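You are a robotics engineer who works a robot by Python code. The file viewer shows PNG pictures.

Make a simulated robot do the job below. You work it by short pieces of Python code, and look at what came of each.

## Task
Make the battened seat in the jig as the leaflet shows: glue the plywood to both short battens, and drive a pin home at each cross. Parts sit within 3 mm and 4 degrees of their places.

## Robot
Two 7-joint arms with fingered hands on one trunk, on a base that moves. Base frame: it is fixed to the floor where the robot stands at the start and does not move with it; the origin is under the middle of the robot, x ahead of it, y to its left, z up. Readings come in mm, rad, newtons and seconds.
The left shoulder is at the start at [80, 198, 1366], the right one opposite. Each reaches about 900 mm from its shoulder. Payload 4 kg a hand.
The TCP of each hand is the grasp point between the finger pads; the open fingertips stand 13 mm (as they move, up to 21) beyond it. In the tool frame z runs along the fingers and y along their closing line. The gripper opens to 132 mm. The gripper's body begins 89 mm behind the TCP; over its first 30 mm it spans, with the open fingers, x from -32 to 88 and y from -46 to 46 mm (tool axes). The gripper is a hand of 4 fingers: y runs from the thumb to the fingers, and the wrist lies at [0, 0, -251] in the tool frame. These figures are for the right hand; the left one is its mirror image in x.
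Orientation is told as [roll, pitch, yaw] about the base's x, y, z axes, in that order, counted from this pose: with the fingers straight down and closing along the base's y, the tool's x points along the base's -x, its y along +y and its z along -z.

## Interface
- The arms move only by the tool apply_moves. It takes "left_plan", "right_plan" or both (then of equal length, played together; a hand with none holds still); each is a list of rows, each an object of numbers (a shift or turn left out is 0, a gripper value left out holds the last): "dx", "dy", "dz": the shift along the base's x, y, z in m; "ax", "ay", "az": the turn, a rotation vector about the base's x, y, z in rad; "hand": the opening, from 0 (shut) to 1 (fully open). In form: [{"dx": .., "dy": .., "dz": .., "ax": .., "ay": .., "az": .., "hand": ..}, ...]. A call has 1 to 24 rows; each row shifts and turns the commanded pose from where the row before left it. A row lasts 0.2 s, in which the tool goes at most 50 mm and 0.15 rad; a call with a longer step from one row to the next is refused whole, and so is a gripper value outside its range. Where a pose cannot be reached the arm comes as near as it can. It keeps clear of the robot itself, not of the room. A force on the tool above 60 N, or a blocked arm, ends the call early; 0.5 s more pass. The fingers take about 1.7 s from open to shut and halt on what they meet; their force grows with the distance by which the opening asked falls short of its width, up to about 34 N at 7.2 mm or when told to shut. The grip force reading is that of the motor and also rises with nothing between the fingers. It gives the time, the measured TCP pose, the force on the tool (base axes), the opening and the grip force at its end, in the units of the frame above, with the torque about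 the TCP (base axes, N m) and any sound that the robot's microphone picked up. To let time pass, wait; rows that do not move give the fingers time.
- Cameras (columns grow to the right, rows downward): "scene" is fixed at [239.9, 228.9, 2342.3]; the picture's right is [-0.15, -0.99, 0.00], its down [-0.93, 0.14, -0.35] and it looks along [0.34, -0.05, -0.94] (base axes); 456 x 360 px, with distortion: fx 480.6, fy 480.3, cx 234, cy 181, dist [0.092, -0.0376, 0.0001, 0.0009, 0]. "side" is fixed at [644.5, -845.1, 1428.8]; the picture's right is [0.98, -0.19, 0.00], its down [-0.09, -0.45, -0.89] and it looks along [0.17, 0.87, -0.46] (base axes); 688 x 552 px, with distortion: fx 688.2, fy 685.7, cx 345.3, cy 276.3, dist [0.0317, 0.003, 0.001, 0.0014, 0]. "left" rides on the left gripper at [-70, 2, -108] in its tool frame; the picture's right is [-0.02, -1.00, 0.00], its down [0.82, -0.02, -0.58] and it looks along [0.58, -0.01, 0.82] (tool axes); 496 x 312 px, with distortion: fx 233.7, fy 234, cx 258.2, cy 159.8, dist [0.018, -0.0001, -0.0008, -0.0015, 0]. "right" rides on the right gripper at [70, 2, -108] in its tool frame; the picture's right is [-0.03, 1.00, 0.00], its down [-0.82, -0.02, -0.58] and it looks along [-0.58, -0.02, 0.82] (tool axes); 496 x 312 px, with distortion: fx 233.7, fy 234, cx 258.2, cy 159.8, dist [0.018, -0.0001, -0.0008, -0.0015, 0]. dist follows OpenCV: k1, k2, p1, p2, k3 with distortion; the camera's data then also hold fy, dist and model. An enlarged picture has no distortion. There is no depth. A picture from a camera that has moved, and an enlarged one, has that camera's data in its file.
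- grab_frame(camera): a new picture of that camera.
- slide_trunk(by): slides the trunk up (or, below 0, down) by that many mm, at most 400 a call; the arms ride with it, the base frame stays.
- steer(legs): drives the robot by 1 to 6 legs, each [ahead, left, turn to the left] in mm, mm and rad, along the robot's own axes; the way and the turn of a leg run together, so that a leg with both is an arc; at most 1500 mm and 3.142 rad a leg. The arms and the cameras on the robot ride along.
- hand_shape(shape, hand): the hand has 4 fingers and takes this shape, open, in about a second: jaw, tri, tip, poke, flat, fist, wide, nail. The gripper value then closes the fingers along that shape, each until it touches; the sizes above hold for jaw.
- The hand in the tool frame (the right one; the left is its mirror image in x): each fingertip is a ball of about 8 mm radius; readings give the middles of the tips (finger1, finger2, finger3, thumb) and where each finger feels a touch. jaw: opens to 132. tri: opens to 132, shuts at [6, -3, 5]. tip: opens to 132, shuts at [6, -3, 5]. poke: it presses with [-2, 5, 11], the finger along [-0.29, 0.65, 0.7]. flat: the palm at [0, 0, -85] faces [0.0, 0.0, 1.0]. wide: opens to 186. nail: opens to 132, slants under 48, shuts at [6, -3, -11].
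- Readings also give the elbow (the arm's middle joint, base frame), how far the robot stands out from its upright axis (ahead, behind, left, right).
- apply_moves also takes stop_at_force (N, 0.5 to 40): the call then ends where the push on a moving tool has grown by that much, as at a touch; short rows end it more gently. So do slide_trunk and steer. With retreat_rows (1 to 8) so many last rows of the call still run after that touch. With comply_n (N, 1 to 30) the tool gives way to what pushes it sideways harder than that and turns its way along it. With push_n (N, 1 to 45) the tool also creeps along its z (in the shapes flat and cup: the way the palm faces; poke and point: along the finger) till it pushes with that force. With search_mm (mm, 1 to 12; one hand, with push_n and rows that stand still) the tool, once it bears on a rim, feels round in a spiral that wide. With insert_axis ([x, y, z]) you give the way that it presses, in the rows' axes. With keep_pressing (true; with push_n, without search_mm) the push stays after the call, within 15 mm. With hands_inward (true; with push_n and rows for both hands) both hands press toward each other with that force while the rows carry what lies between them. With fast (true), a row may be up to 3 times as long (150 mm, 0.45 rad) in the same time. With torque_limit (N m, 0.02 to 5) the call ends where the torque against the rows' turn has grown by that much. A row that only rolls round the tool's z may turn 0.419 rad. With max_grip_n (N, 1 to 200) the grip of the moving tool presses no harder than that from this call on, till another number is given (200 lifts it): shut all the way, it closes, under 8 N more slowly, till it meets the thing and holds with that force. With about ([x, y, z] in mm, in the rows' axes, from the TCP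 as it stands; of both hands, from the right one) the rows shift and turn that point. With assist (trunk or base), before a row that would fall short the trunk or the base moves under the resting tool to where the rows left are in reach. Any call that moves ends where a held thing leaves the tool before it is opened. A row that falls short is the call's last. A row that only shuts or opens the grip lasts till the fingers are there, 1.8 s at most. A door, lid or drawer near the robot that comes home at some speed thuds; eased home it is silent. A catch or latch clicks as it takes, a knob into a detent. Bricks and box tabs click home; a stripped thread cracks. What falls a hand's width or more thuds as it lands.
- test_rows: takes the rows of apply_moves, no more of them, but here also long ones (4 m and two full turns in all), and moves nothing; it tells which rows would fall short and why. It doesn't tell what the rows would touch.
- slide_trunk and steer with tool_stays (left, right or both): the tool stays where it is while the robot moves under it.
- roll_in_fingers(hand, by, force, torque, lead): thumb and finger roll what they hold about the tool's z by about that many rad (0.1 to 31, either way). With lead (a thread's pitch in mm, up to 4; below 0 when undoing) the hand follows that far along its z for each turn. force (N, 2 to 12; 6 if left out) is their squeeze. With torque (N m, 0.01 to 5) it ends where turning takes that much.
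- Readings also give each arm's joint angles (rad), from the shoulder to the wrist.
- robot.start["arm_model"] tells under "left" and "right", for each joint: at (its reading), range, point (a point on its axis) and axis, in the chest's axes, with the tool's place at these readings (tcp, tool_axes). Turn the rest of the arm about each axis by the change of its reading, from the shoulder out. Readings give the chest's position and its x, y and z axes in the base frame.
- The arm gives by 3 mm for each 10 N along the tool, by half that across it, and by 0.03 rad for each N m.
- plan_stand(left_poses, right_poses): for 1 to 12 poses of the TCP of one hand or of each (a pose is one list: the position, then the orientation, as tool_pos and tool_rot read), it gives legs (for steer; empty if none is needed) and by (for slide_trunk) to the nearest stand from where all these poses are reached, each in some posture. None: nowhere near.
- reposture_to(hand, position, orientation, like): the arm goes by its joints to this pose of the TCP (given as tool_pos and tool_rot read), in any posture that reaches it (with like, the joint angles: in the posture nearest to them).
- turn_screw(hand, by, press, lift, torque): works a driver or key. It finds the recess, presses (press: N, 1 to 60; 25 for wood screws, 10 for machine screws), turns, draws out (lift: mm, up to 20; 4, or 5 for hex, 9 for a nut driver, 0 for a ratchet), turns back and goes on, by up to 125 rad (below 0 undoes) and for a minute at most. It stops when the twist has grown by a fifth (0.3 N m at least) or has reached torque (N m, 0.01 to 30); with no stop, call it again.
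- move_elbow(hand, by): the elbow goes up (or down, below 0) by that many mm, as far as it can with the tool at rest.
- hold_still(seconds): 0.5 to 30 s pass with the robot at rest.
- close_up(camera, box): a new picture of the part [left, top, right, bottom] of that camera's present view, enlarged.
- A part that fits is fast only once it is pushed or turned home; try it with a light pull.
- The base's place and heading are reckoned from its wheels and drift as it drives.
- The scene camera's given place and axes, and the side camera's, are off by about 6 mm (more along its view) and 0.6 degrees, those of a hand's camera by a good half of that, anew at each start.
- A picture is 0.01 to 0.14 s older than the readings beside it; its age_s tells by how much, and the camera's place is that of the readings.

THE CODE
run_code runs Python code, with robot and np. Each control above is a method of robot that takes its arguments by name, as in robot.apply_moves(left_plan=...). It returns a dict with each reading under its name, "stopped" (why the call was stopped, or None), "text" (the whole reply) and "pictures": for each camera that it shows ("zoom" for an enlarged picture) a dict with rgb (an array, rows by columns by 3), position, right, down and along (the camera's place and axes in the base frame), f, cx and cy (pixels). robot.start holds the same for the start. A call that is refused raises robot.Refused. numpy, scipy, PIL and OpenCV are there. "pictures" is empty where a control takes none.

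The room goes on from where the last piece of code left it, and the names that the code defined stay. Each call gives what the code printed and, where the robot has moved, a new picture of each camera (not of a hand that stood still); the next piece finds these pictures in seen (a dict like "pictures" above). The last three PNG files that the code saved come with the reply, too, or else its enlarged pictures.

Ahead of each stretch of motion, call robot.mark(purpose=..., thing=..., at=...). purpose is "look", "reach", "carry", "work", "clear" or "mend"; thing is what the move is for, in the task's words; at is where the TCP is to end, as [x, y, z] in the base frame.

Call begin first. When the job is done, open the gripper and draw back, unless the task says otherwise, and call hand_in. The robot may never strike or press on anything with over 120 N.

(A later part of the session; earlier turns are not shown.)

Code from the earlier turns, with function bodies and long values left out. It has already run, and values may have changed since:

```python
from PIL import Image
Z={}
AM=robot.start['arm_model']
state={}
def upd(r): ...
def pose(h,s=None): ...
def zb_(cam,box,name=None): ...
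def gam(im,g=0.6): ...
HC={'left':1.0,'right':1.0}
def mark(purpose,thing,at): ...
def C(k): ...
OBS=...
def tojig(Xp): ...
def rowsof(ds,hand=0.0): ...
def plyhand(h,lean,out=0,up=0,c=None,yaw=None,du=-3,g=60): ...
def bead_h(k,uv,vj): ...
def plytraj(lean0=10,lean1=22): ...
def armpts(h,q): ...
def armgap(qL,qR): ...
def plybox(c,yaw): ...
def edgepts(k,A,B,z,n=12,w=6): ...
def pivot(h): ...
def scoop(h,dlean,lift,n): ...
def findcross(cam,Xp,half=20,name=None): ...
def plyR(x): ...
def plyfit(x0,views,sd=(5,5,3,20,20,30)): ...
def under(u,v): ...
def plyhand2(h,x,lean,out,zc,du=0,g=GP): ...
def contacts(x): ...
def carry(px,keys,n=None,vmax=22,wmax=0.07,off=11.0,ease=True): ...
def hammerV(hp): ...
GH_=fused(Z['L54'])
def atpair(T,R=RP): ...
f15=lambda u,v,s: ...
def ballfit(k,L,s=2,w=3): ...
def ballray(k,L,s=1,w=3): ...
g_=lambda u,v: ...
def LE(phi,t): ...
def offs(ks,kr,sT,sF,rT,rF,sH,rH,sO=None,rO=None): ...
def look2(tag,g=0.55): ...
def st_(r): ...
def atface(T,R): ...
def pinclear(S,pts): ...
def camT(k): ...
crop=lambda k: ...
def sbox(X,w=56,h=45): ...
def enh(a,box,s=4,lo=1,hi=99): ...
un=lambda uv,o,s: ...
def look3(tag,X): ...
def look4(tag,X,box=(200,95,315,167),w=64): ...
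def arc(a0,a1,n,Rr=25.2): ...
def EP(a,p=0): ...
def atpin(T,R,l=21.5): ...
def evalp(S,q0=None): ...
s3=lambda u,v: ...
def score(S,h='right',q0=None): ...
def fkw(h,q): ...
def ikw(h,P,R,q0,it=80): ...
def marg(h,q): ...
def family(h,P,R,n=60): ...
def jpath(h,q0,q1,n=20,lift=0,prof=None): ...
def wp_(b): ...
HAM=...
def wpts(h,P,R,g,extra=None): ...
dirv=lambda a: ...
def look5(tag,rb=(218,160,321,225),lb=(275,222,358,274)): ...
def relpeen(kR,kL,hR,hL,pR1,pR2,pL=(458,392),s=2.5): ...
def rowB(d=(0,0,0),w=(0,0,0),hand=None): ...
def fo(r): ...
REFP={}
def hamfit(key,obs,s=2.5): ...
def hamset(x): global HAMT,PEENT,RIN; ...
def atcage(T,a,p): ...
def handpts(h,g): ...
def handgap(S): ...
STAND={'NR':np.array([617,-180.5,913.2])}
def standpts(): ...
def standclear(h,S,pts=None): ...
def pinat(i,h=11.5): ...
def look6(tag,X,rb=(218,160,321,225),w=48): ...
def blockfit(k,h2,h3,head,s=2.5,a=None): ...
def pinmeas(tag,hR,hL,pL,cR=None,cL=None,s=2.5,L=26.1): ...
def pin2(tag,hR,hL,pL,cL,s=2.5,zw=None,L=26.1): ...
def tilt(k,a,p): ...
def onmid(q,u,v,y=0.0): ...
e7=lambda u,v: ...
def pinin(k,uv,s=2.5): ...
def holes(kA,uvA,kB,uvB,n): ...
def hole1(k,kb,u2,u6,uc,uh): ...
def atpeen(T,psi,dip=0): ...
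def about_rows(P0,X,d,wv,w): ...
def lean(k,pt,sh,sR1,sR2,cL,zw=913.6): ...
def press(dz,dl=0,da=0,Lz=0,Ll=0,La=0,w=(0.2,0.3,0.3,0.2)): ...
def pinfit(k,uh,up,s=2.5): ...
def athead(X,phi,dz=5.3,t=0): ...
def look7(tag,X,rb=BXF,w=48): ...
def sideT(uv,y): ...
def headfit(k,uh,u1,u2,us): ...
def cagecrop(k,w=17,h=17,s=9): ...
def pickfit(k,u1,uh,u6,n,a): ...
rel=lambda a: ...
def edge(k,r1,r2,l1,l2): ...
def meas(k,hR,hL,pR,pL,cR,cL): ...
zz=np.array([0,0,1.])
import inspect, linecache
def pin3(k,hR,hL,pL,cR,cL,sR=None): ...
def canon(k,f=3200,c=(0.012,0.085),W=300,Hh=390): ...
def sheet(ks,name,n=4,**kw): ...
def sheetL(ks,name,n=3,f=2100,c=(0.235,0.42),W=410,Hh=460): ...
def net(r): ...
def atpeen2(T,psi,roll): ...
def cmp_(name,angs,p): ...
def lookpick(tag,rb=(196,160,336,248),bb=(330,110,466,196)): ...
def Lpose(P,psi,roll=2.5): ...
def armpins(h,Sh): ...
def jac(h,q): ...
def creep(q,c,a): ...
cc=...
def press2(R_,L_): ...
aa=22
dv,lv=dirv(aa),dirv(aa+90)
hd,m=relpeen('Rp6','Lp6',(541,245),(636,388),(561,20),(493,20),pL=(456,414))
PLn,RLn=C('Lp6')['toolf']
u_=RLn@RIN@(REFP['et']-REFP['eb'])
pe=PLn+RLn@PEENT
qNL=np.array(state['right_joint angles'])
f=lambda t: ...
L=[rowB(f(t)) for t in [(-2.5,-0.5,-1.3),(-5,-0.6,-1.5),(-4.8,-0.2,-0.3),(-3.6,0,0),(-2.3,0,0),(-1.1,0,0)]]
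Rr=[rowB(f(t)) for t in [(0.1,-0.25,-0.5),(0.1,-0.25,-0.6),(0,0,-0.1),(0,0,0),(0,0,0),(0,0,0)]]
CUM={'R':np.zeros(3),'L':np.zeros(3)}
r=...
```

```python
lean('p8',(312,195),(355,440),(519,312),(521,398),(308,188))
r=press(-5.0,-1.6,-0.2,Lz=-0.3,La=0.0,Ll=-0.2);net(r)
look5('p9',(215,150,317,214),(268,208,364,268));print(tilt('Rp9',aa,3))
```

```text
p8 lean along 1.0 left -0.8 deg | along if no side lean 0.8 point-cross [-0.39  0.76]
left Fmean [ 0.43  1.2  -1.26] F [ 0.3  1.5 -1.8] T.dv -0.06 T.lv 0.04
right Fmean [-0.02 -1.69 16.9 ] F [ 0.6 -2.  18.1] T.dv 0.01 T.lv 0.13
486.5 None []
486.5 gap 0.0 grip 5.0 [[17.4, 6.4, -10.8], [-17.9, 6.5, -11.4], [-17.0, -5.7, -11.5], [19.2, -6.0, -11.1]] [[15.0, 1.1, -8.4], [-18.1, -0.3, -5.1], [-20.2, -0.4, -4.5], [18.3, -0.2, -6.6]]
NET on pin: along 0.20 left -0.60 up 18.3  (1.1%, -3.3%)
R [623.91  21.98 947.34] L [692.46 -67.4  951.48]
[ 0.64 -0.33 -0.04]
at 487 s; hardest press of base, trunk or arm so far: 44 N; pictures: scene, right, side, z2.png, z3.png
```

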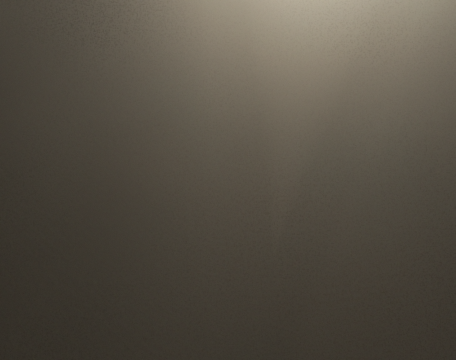

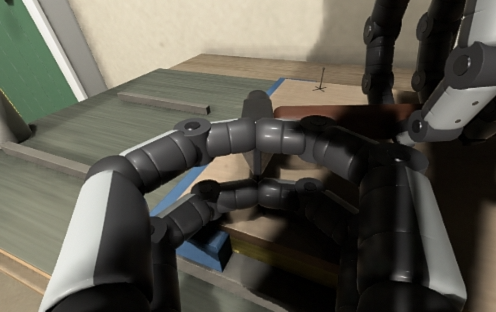

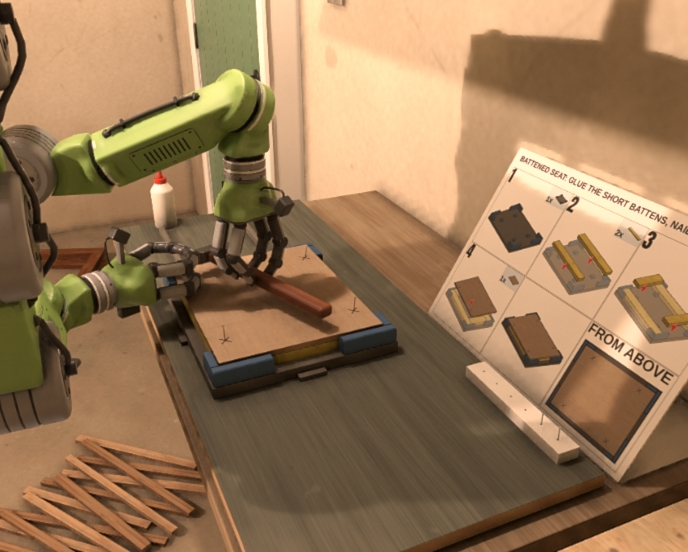

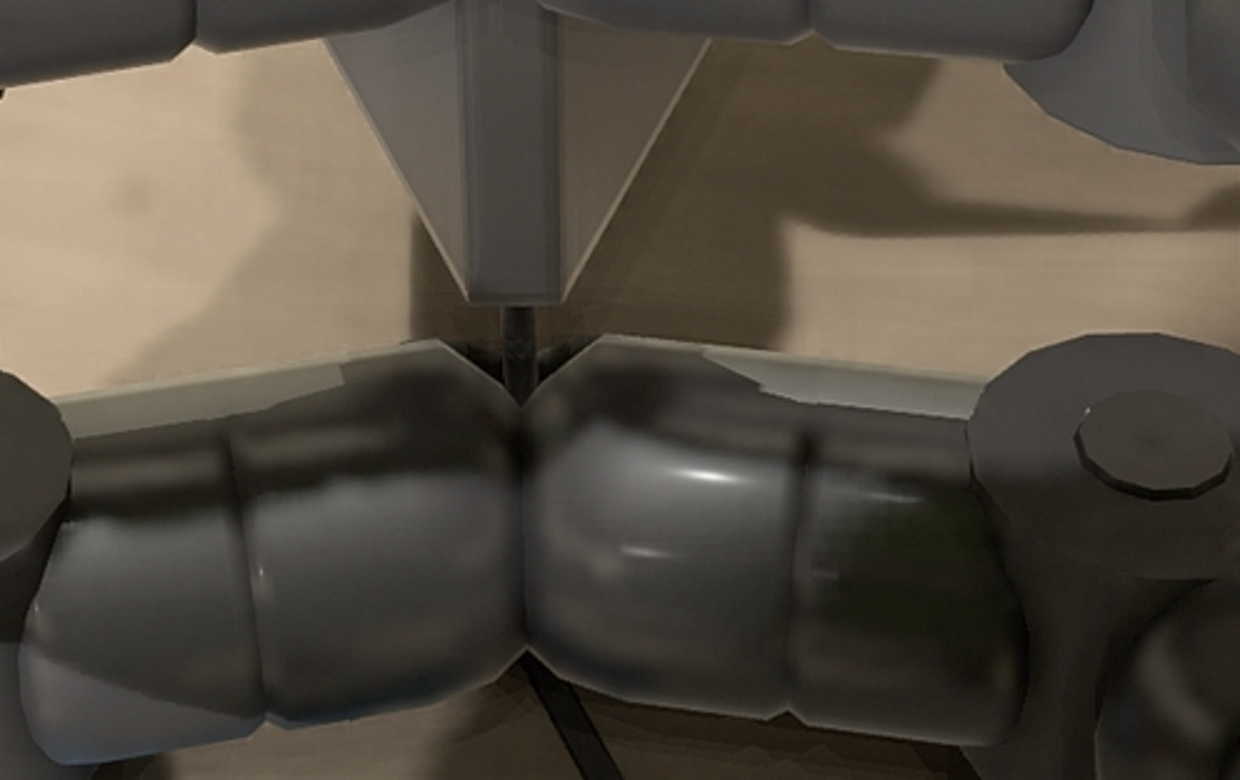

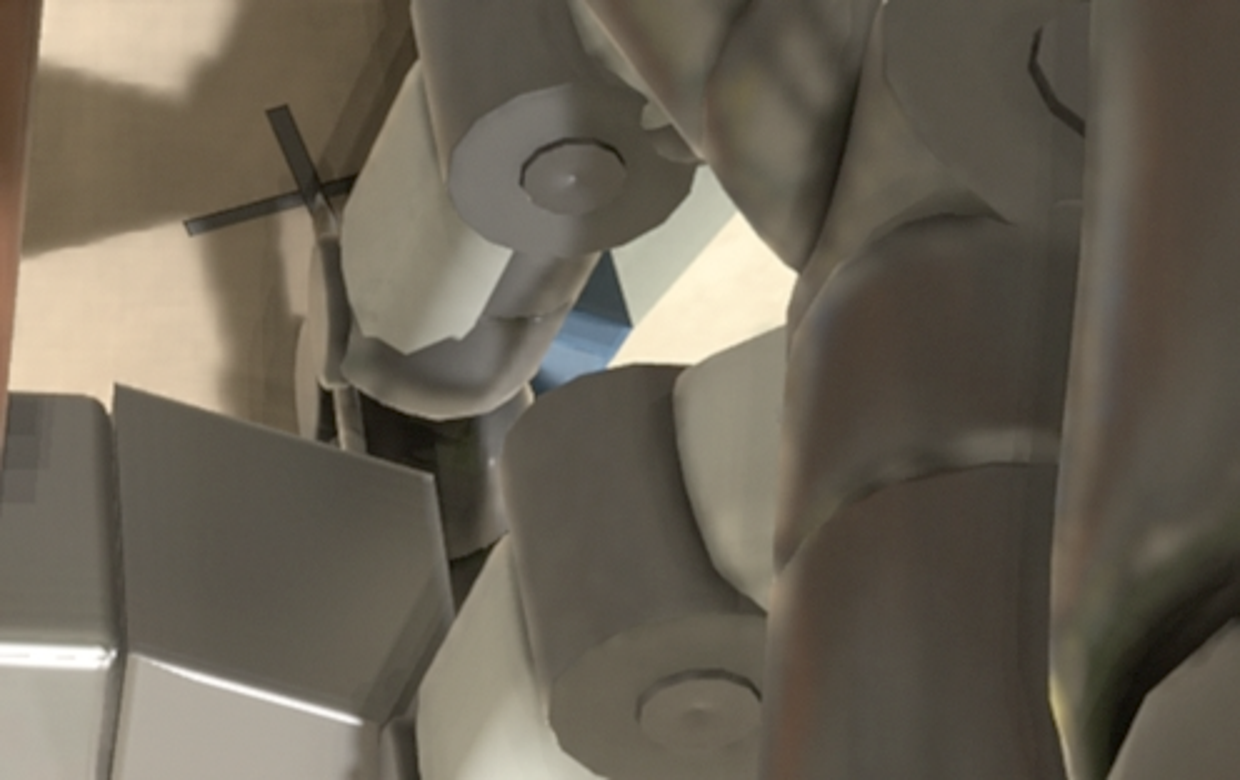

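```python
lean('p9',(317,197),(352,445),(520,308),(521,398),(311,195))
r=press(-5.0,-1.7,0.0,Lz=-0.6,La=0.0,Ll=-0.3);net(r)
look5('q0',(215,150,317,214),(268,208,364,268));print(tilt('Rq0',aa,3))
```

```text
p9 lean along 2.7 left -1.6 deg | along if no side lean 2.4 point-cross [-0.47  0.22]
left Fmean [ 0.72  1.06 -1.69] F [ 0.8  1.2 -1.5] T.dv -0.07 T.lv 0.00
right Fmean [ 0.18 -0.32 24.99] F [-0.  -1.3 25.2] T.dv 0.00 T.lv 0.11
488.2 None []
488.2 gap 0.0 grip 4.7 [[17.4, 6.4, -10.8], [-17.9, 6.5, -11.4], [-17.0, -5.7, -11.5], [19.2, -6.0, -11.1]] [[13.0, 1.8, -6.6], [-18.2, 0.6, -5.0], [-16.9, 0.3, -5.0], [15.2, -1.0, -6.6]]
NET on pin: along 1.10 left 0.35 up 25.9  (4.3%, 1.3%)
R [622.99  21.3  946.2 ] L [693.22 -68.03 951.1 ]
[ 0.78 -0.72  0.02]
at 488 s; hardest press of base, trunk or arm so far: 44 N; pictures: scene, right, side, z2.png, z3.png
```

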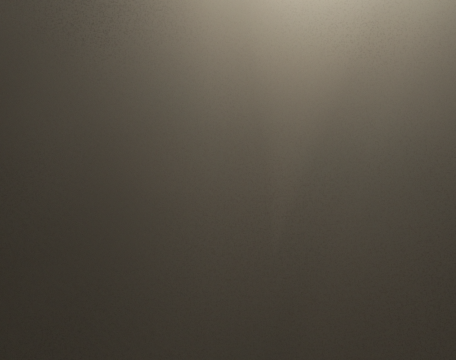

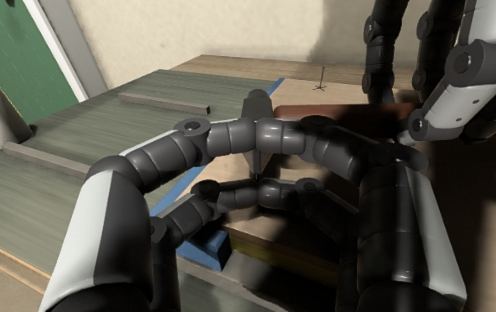

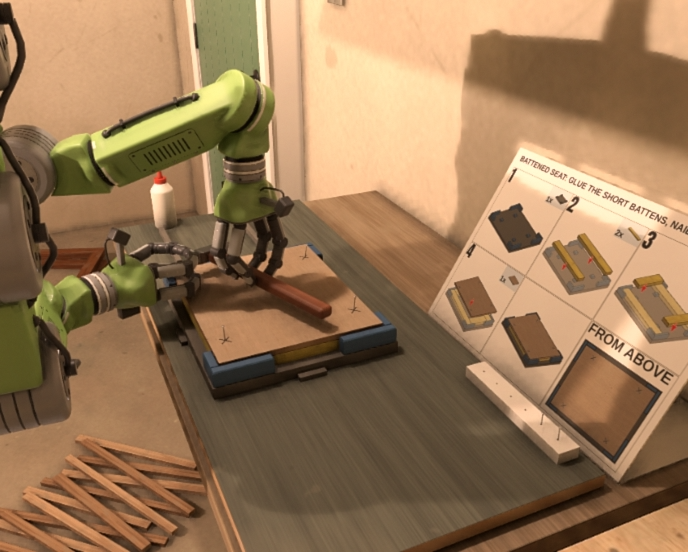

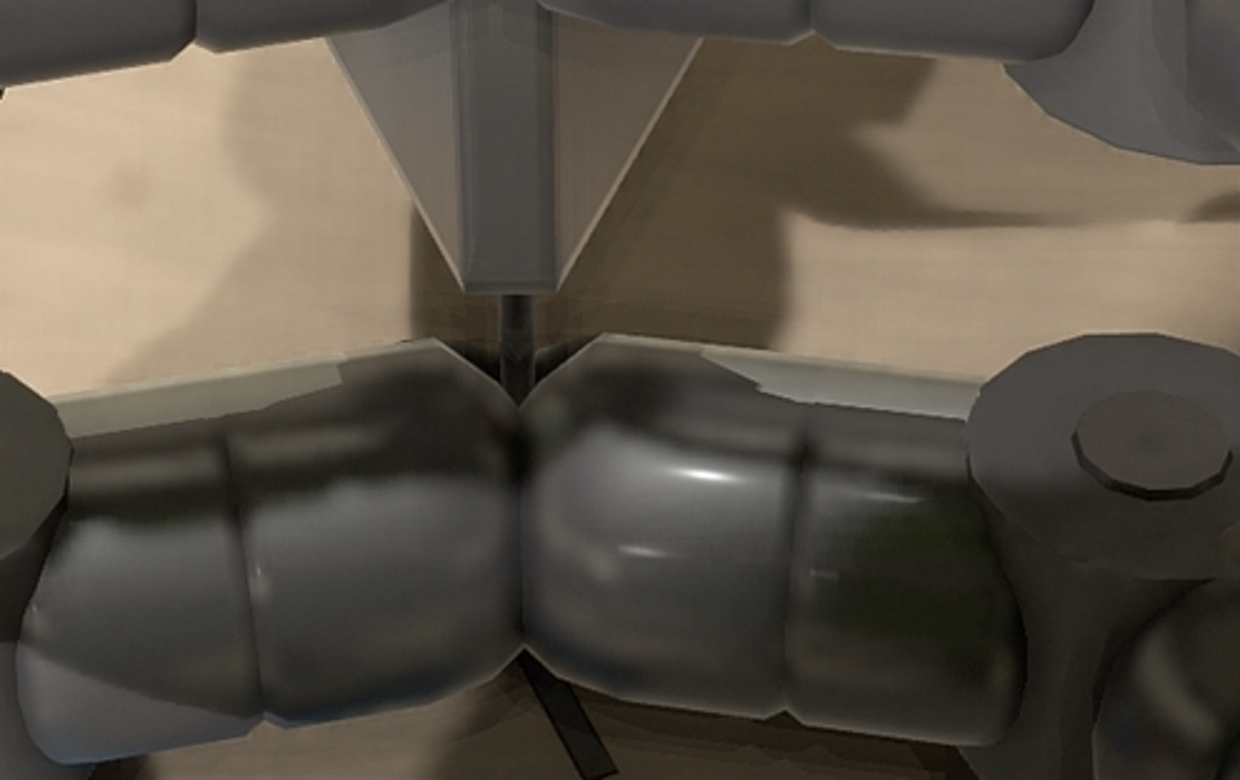

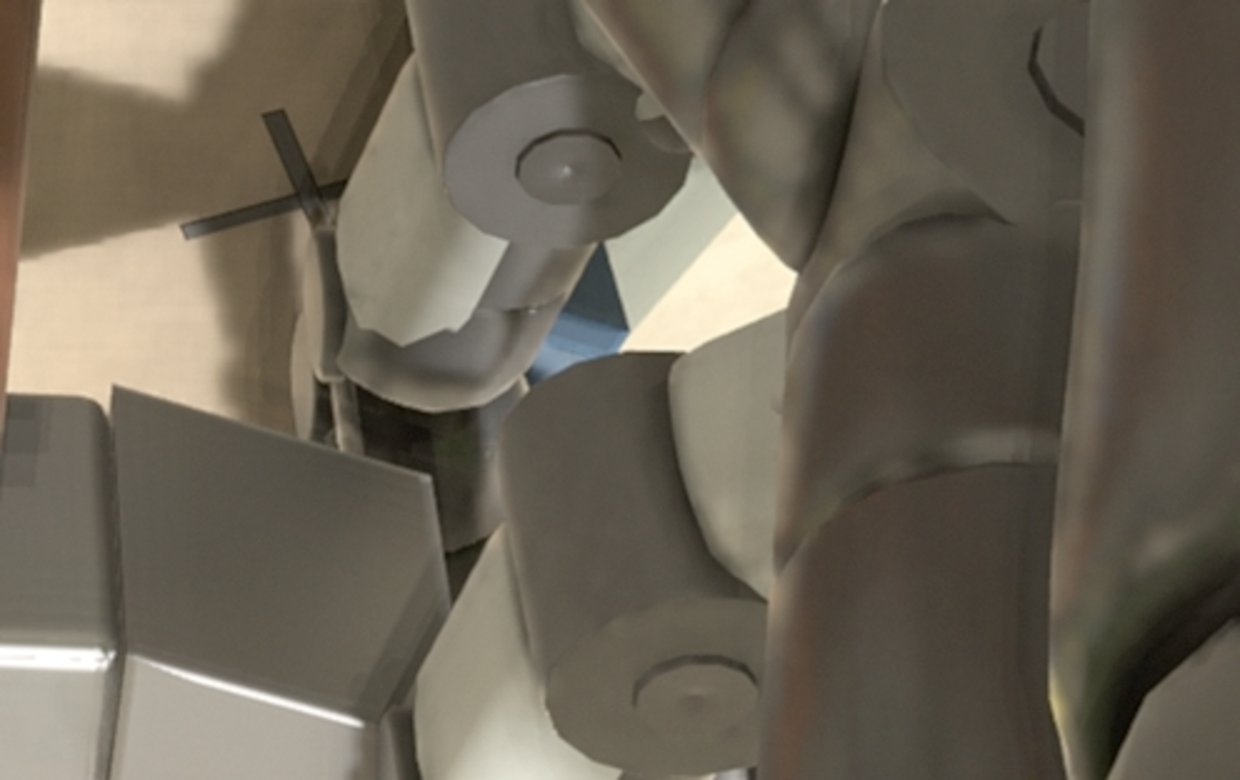

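```python
r=press(-5.8,-1.0,0.0,Lz=-1.6,La=0.0,Ll=-0.1);net(r)
look5('q1',(215,150,317,214),(268,208,364,268));print(tilt('Rq1',aa,3))
```

```text
left Fmean [ 1.46  1.24 -1.74] F [ 2.1  1.3 -1.7] T.dv -0.09 T.lv -0.04
right Fmean [-0.6  -1.2  34.22] F [ 0.1 -1.2 34.4] T.dv -0.02 T.lv 0.21
489.7 None []
489.7 gap 0.0 grip 4.4 [[17.4, 6.4, -10.8], [-17.9, 6.5, -11.4], [-17.0, -5.7, -11.5], [19.2, -6.0, -11.1]] [[14.3, 1.1, -5.3], [-17.7, 0.2, -4.8], [-18.0, 0.3, -5.3], [16.1, -2.5, -7.8]]
NET on pin: along 0.81 left -0.29 up 35.1  (2.3%, -0.8%)
R [623.38  21.41 943.93] L [691.45 -67.67 949.77]
[ 0.93 -0.92  0.01]
at 490 s; hardest press of base, trunk or arm so far: 44 N; pictures: scene, right, side, z2.png, z3.png
```

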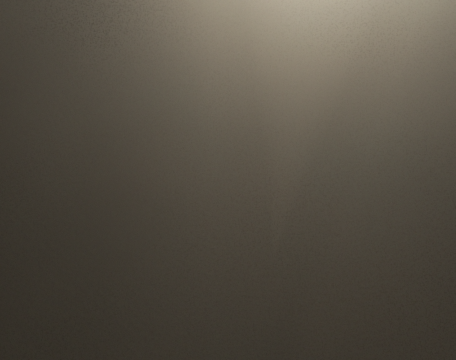

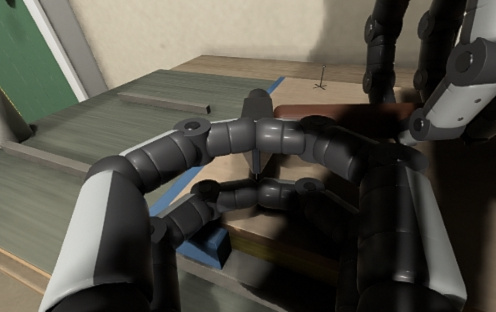

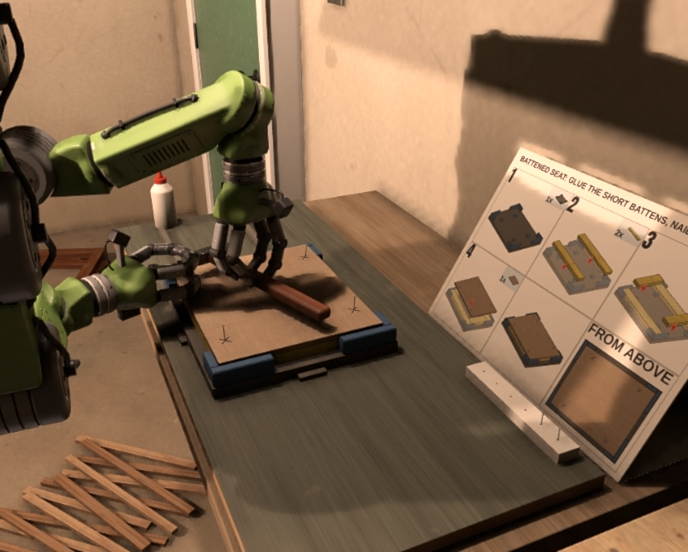

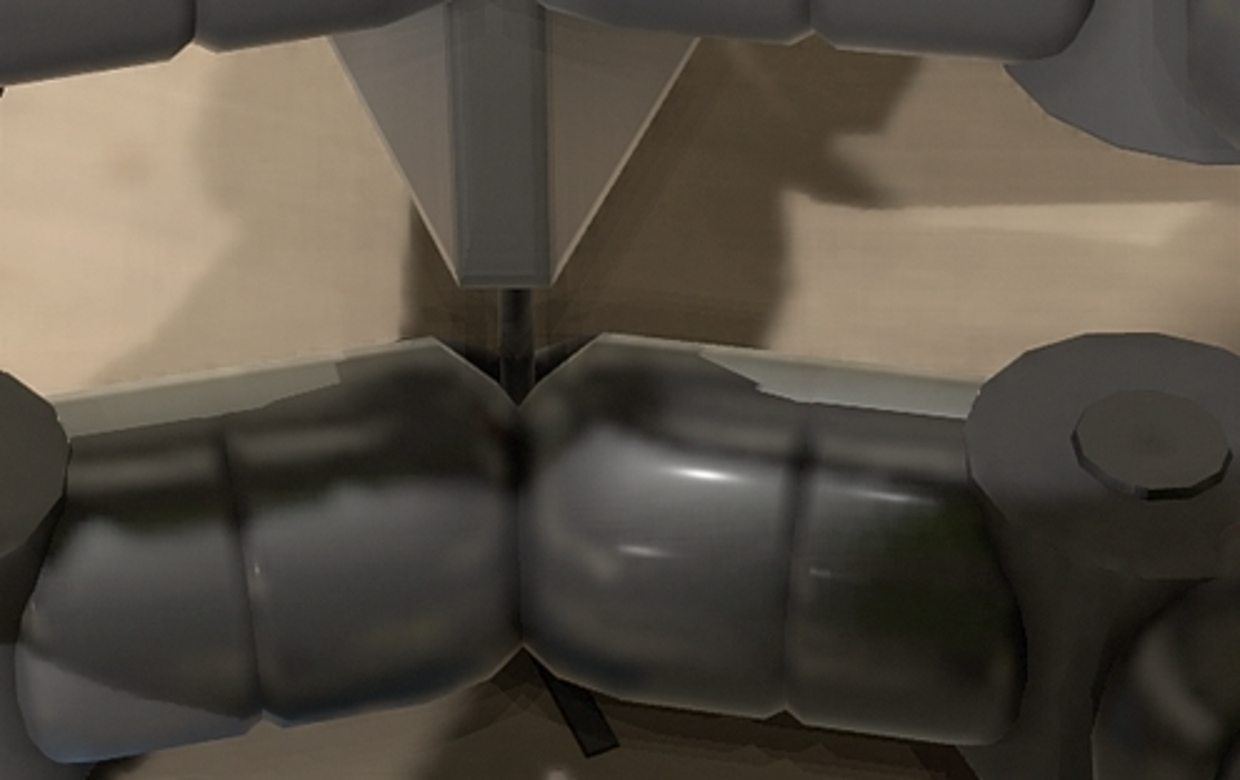

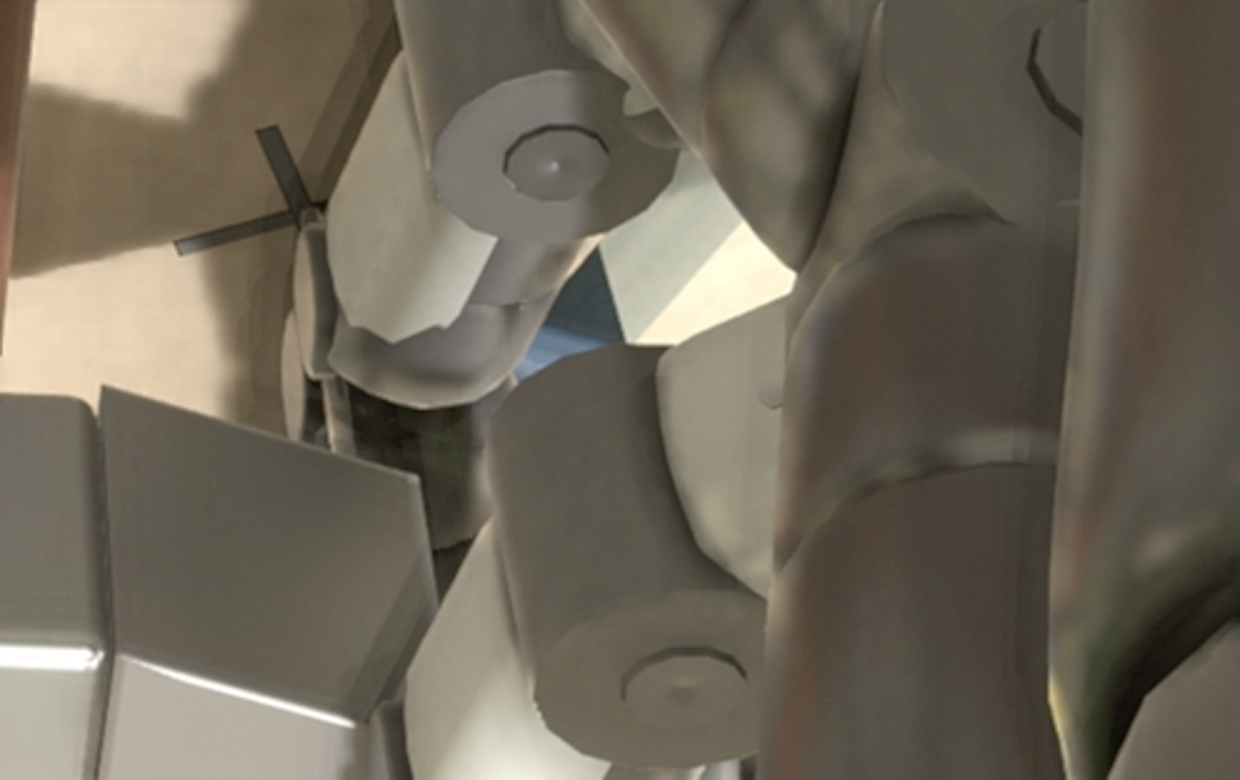

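```python
r=press(-5.0,-1.5,0.1,Lz=-0.8,La=0.0,Ll=-0.2,w=(0.15,0.25,0.25,0.2,0.15));net(r)
look5('q2',(215,150,317,214),(268,208,364,268));print(tilt('Rq2',aa,3),{h:np.round([v@dv,v@lv,v[2]],1) for h,v in CUM.items()})
```

```text
left Fmean [ 2.26  0.87 -2.59] F [ 2.6  0.9 -4.6] T.dv -0.16 T.lv -0.02
right Fmean [-1.18 -0.39 42.78] F [-0.8 -0.5 42.4] T.dv -0.09 T.lv 0.19
491.4 None []
491.4 gap 0.0 grip 4.9 [[18.9, 5.2, -11.3], [-17.9, 6.5, -11.4], [-17.0, -5.7, -11.5], [19.2, -6.0, -11.1]] [[14.4, 1.4, -5.1], [-17.4, 0.8, -5.0], [-17.6, 0.3, -5.3], [16.3, -2.5, -6.3]]
NET on pin: along 1.18 left 0.05 up 42.8  (2.8%, 0.1%)
R [622.85  20.24 943.63] L [691.59 -68.01 949.51]
[ 1.03 -1.07  0.04] {'R': array([ -0.2,  -6.7, -28.3]), 'L': array([-0.4,  0.9, -7.5])}
at 491 s; hardest press of base, trunk or arm so far: 44 N; pictures: scene, right, side, z2.png, z3.png
```

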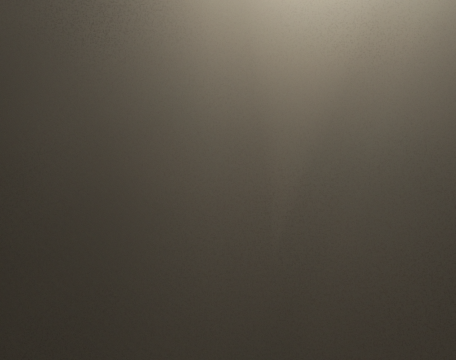

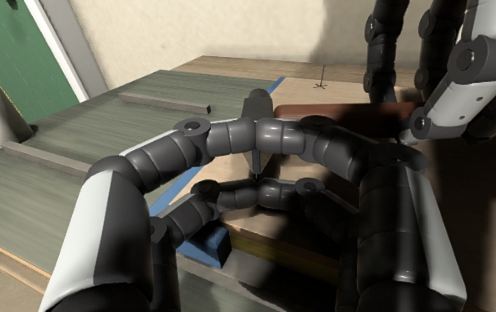

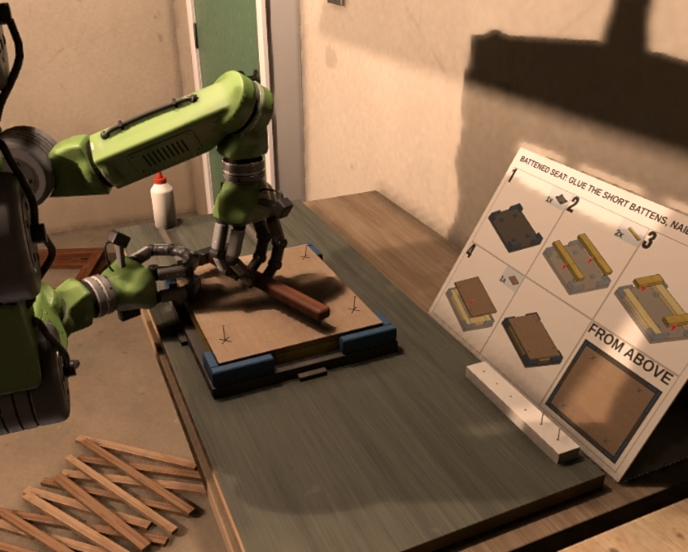

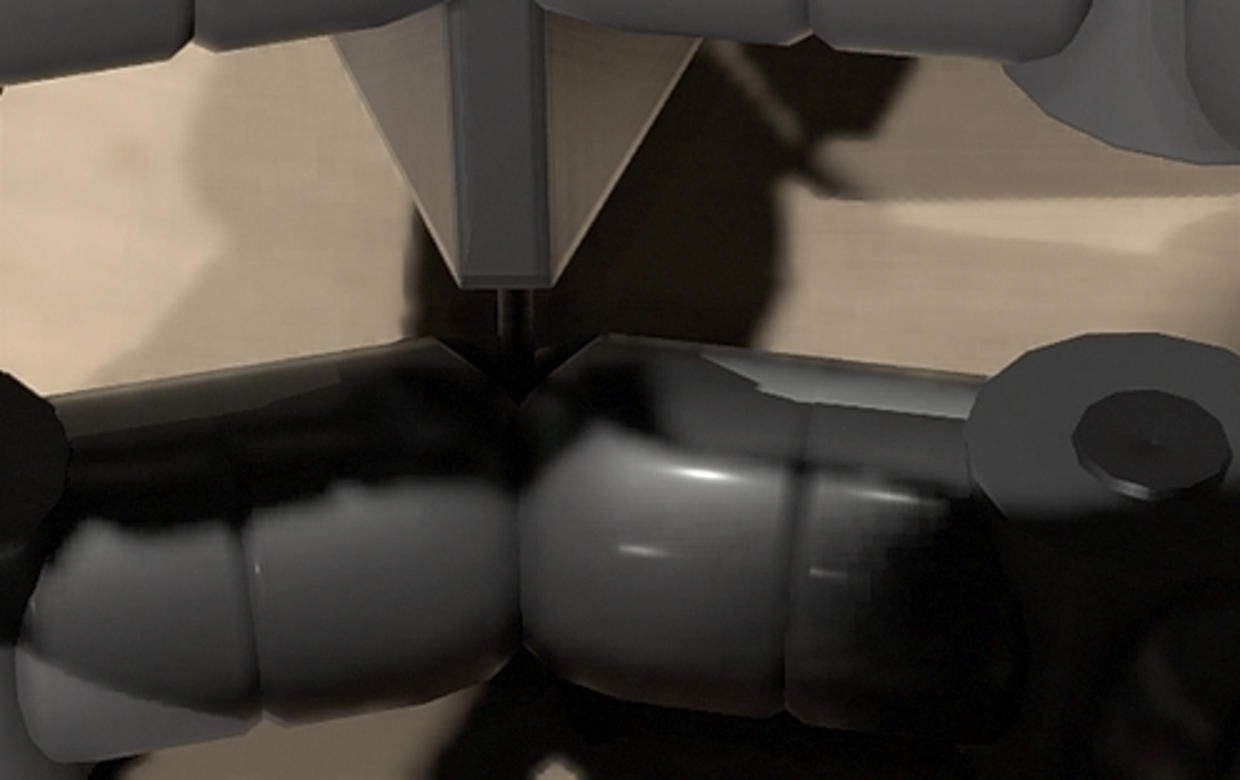

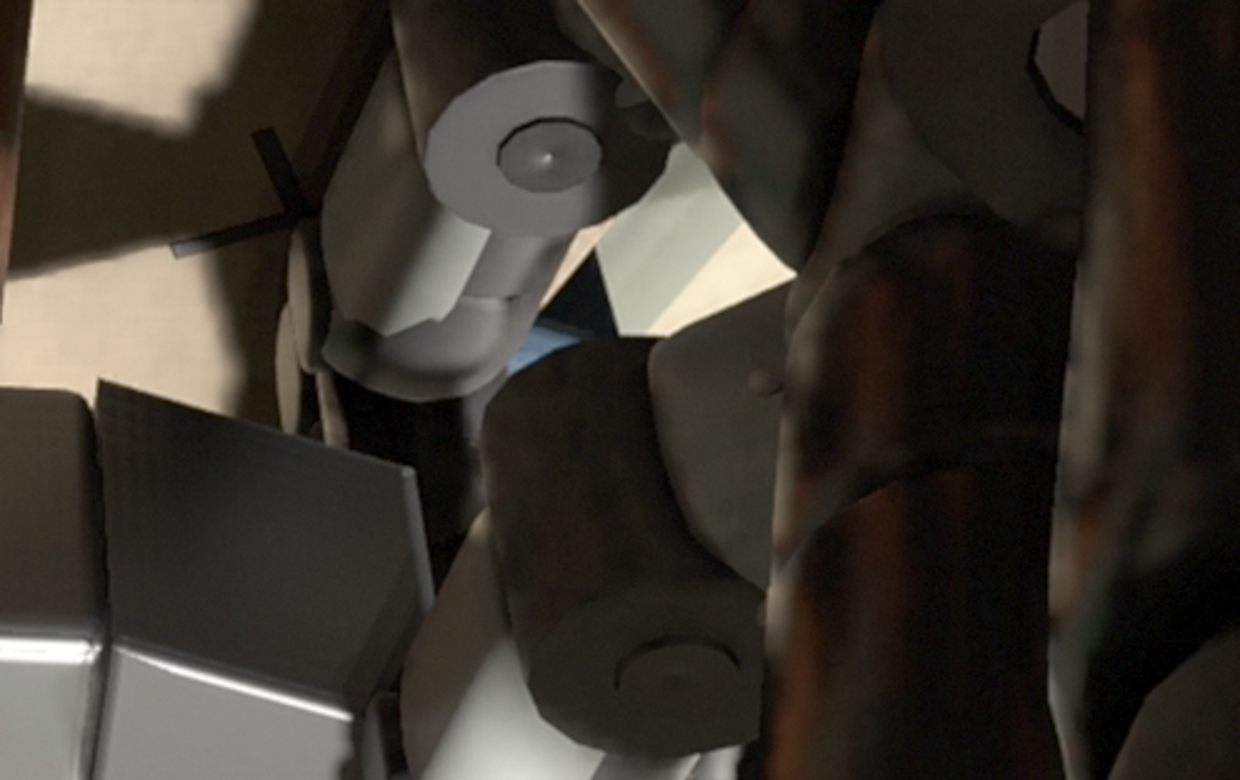

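```python
w=(0.08,0.14,0.18,0.18,0.18,0.14,0.1)
dR=20.0*zz+6.4*lv+0.2*dv;dL=0.4*zz+0.6*dv+0.3*lv
mark('clear','pin started at the near left cross',pose('right')[0]+(0,0,2))
Rr=[rowB(dR*x) for x in w]+[rowB(0.3*zz,hand=5/132),rowB(0.8*zz,hand=12/132),rowB(0.7*zz),rowB(),rowB()]
L=[rowB(dL*x) for x in w]+[rowB()]*5
r=upd(robot.apply_moves(left_plan=L,right_plan=Rr));fo(r);st_(r);net(r);HC['right']=12/132
look5('q3',(215,150,317,214),(268,208,364,268))
```

```text
left Fmean [ 0.23 -0.07 -1.77] F [ 0.2  0.  -1.2] T.dv -0.04 T.lv 0.03
right Fmean [-0.21 -0.01  0.54] F [-0.2 -0.1  0.2] T.dv -0.04 T.lv 0.00
494.7 None []
494.7 gap 12.2 grip 0.1 [[17.4, 14.5, -10.7], [-17.7, 14.0, -10.6], [-18.3, -14.0, -11.1], [18.5, -13.4, -9.8]] None
NET on pin: along -0.01 left -0.08 up 1.4  (-0.6%, -5.6%)
R [623.09  20.69 944.78] L [694.17 -66.82 950.27]
at 495 s; hardest press of base, trunk or arm so far: 44 N; pictures: scene, right, side, z2.png, z3.png
```

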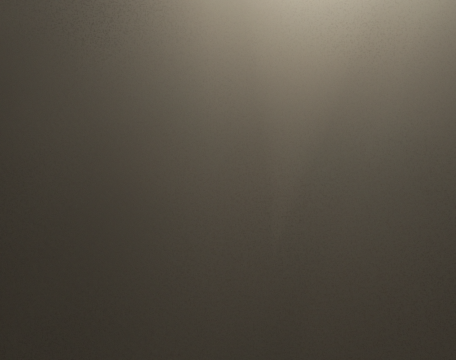

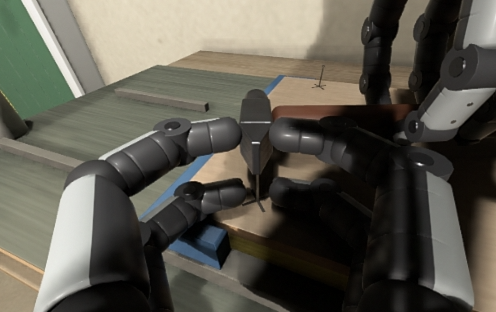

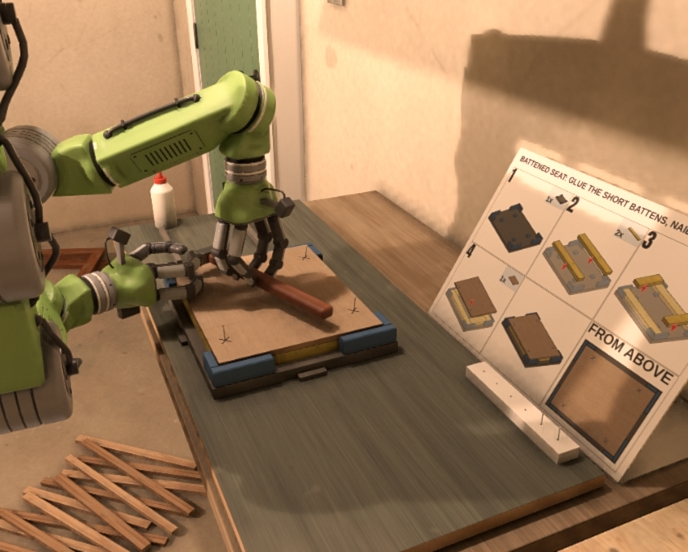

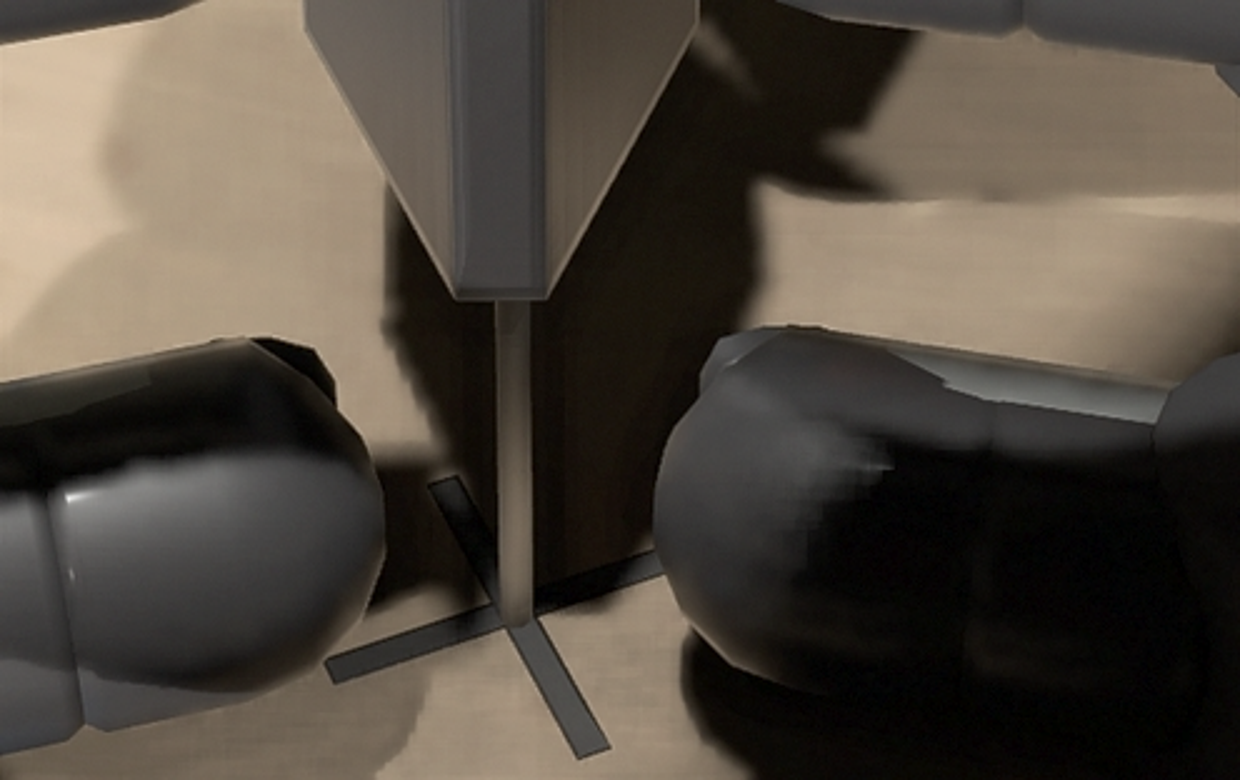

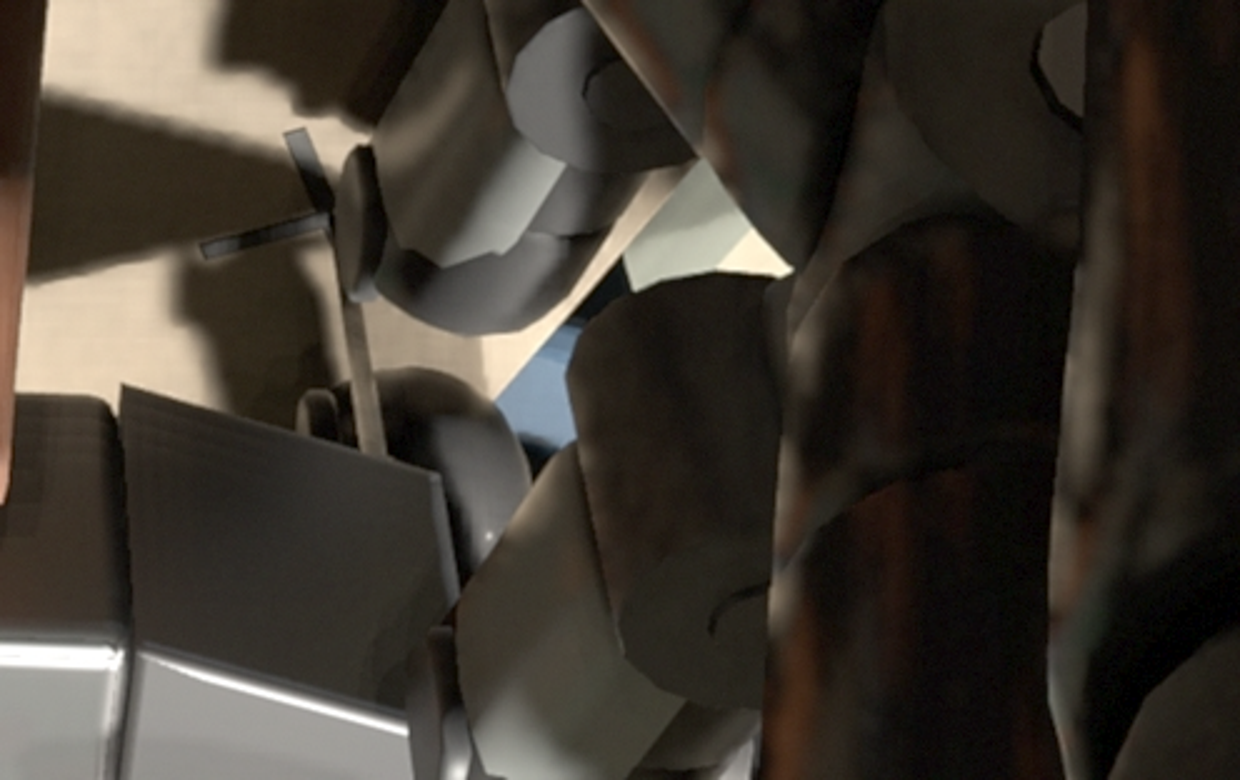

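```python
STAND['NL']=np.array([619.0,18.5,913.2]);lean('q3',(340,235),(373,455),(513,304),(516,615),(331,217))
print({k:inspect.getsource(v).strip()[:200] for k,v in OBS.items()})
print(np.round(HAM,1).tolist());print(AM['left']['range']);print(np.round(GH_[0],1),np.round(GH_[1],2))
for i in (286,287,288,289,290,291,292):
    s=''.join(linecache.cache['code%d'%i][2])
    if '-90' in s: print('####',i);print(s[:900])
for n,(u,v,w_,h_) in {'z1.png':(100,180,200,160)}.items():
    p=zb_('side',[u,v,u+w_,v+h_]);Z['sq3']=p;Image.fromarray(gam(p['rgb'],0.8)).resize((1376,1104),Image.BICUBIC).save(n)
```

```text
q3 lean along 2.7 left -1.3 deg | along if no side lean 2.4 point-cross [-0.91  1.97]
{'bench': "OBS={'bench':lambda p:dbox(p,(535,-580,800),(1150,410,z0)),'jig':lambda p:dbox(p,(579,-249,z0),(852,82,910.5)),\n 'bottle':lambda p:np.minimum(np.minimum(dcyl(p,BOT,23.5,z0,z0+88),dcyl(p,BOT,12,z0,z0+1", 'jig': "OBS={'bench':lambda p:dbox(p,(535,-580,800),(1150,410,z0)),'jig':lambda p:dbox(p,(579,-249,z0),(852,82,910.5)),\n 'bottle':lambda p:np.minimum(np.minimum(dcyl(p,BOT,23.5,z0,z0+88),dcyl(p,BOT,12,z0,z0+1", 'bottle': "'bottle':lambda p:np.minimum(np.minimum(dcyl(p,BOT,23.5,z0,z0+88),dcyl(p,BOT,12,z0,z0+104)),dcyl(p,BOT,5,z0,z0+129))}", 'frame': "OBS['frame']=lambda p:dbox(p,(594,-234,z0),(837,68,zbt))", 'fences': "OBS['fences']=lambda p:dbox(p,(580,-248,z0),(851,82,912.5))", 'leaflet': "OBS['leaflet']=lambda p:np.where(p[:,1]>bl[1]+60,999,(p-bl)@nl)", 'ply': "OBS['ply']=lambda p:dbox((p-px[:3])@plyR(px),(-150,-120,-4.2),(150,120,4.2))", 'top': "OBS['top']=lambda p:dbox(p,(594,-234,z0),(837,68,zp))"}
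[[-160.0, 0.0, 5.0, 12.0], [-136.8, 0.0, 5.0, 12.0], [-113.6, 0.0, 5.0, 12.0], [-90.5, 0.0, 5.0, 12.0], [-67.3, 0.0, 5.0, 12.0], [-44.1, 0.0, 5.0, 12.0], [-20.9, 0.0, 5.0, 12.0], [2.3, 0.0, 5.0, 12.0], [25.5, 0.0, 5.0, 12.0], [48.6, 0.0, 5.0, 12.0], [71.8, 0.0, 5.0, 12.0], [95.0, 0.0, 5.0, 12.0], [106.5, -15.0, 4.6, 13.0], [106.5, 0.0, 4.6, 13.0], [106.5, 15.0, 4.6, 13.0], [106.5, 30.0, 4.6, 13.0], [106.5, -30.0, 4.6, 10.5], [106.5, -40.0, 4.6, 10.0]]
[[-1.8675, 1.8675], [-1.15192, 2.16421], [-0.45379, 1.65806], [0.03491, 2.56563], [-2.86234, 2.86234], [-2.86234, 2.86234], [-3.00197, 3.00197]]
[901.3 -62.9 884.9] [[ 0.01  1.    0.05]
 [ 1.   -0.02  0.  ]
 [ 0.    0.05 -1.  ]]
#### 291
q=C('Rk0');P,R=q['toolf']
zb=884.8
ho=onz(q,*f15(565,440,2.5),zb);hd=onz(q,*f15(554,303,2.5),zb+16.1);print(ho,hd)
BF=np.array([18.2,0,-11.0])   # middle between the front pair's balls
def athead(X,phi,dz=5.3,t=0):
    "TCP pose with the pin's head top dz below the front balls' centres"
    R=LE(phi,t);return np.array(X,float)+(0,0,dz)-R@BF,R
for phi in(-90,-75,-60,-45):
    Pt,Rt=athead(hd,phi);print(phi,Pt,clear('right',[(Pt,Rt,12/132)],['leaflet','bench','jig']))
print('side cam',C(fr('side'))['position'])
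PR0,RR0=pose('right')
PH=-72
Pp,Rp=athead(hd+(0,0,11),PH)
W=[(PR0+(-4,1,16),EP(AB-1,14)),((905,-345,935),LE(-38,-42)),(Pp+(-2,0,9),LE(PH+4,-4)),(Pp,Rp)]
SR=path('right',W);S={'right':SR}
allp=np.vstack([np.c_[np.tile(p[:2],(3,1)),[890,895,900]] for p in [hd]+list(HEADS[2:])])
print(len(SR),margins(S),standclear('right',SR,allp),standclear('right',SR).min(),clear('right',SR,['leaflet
at 495 s; hardest press of base, trunk or arm so far: 44 N; pictures: z1.png
```

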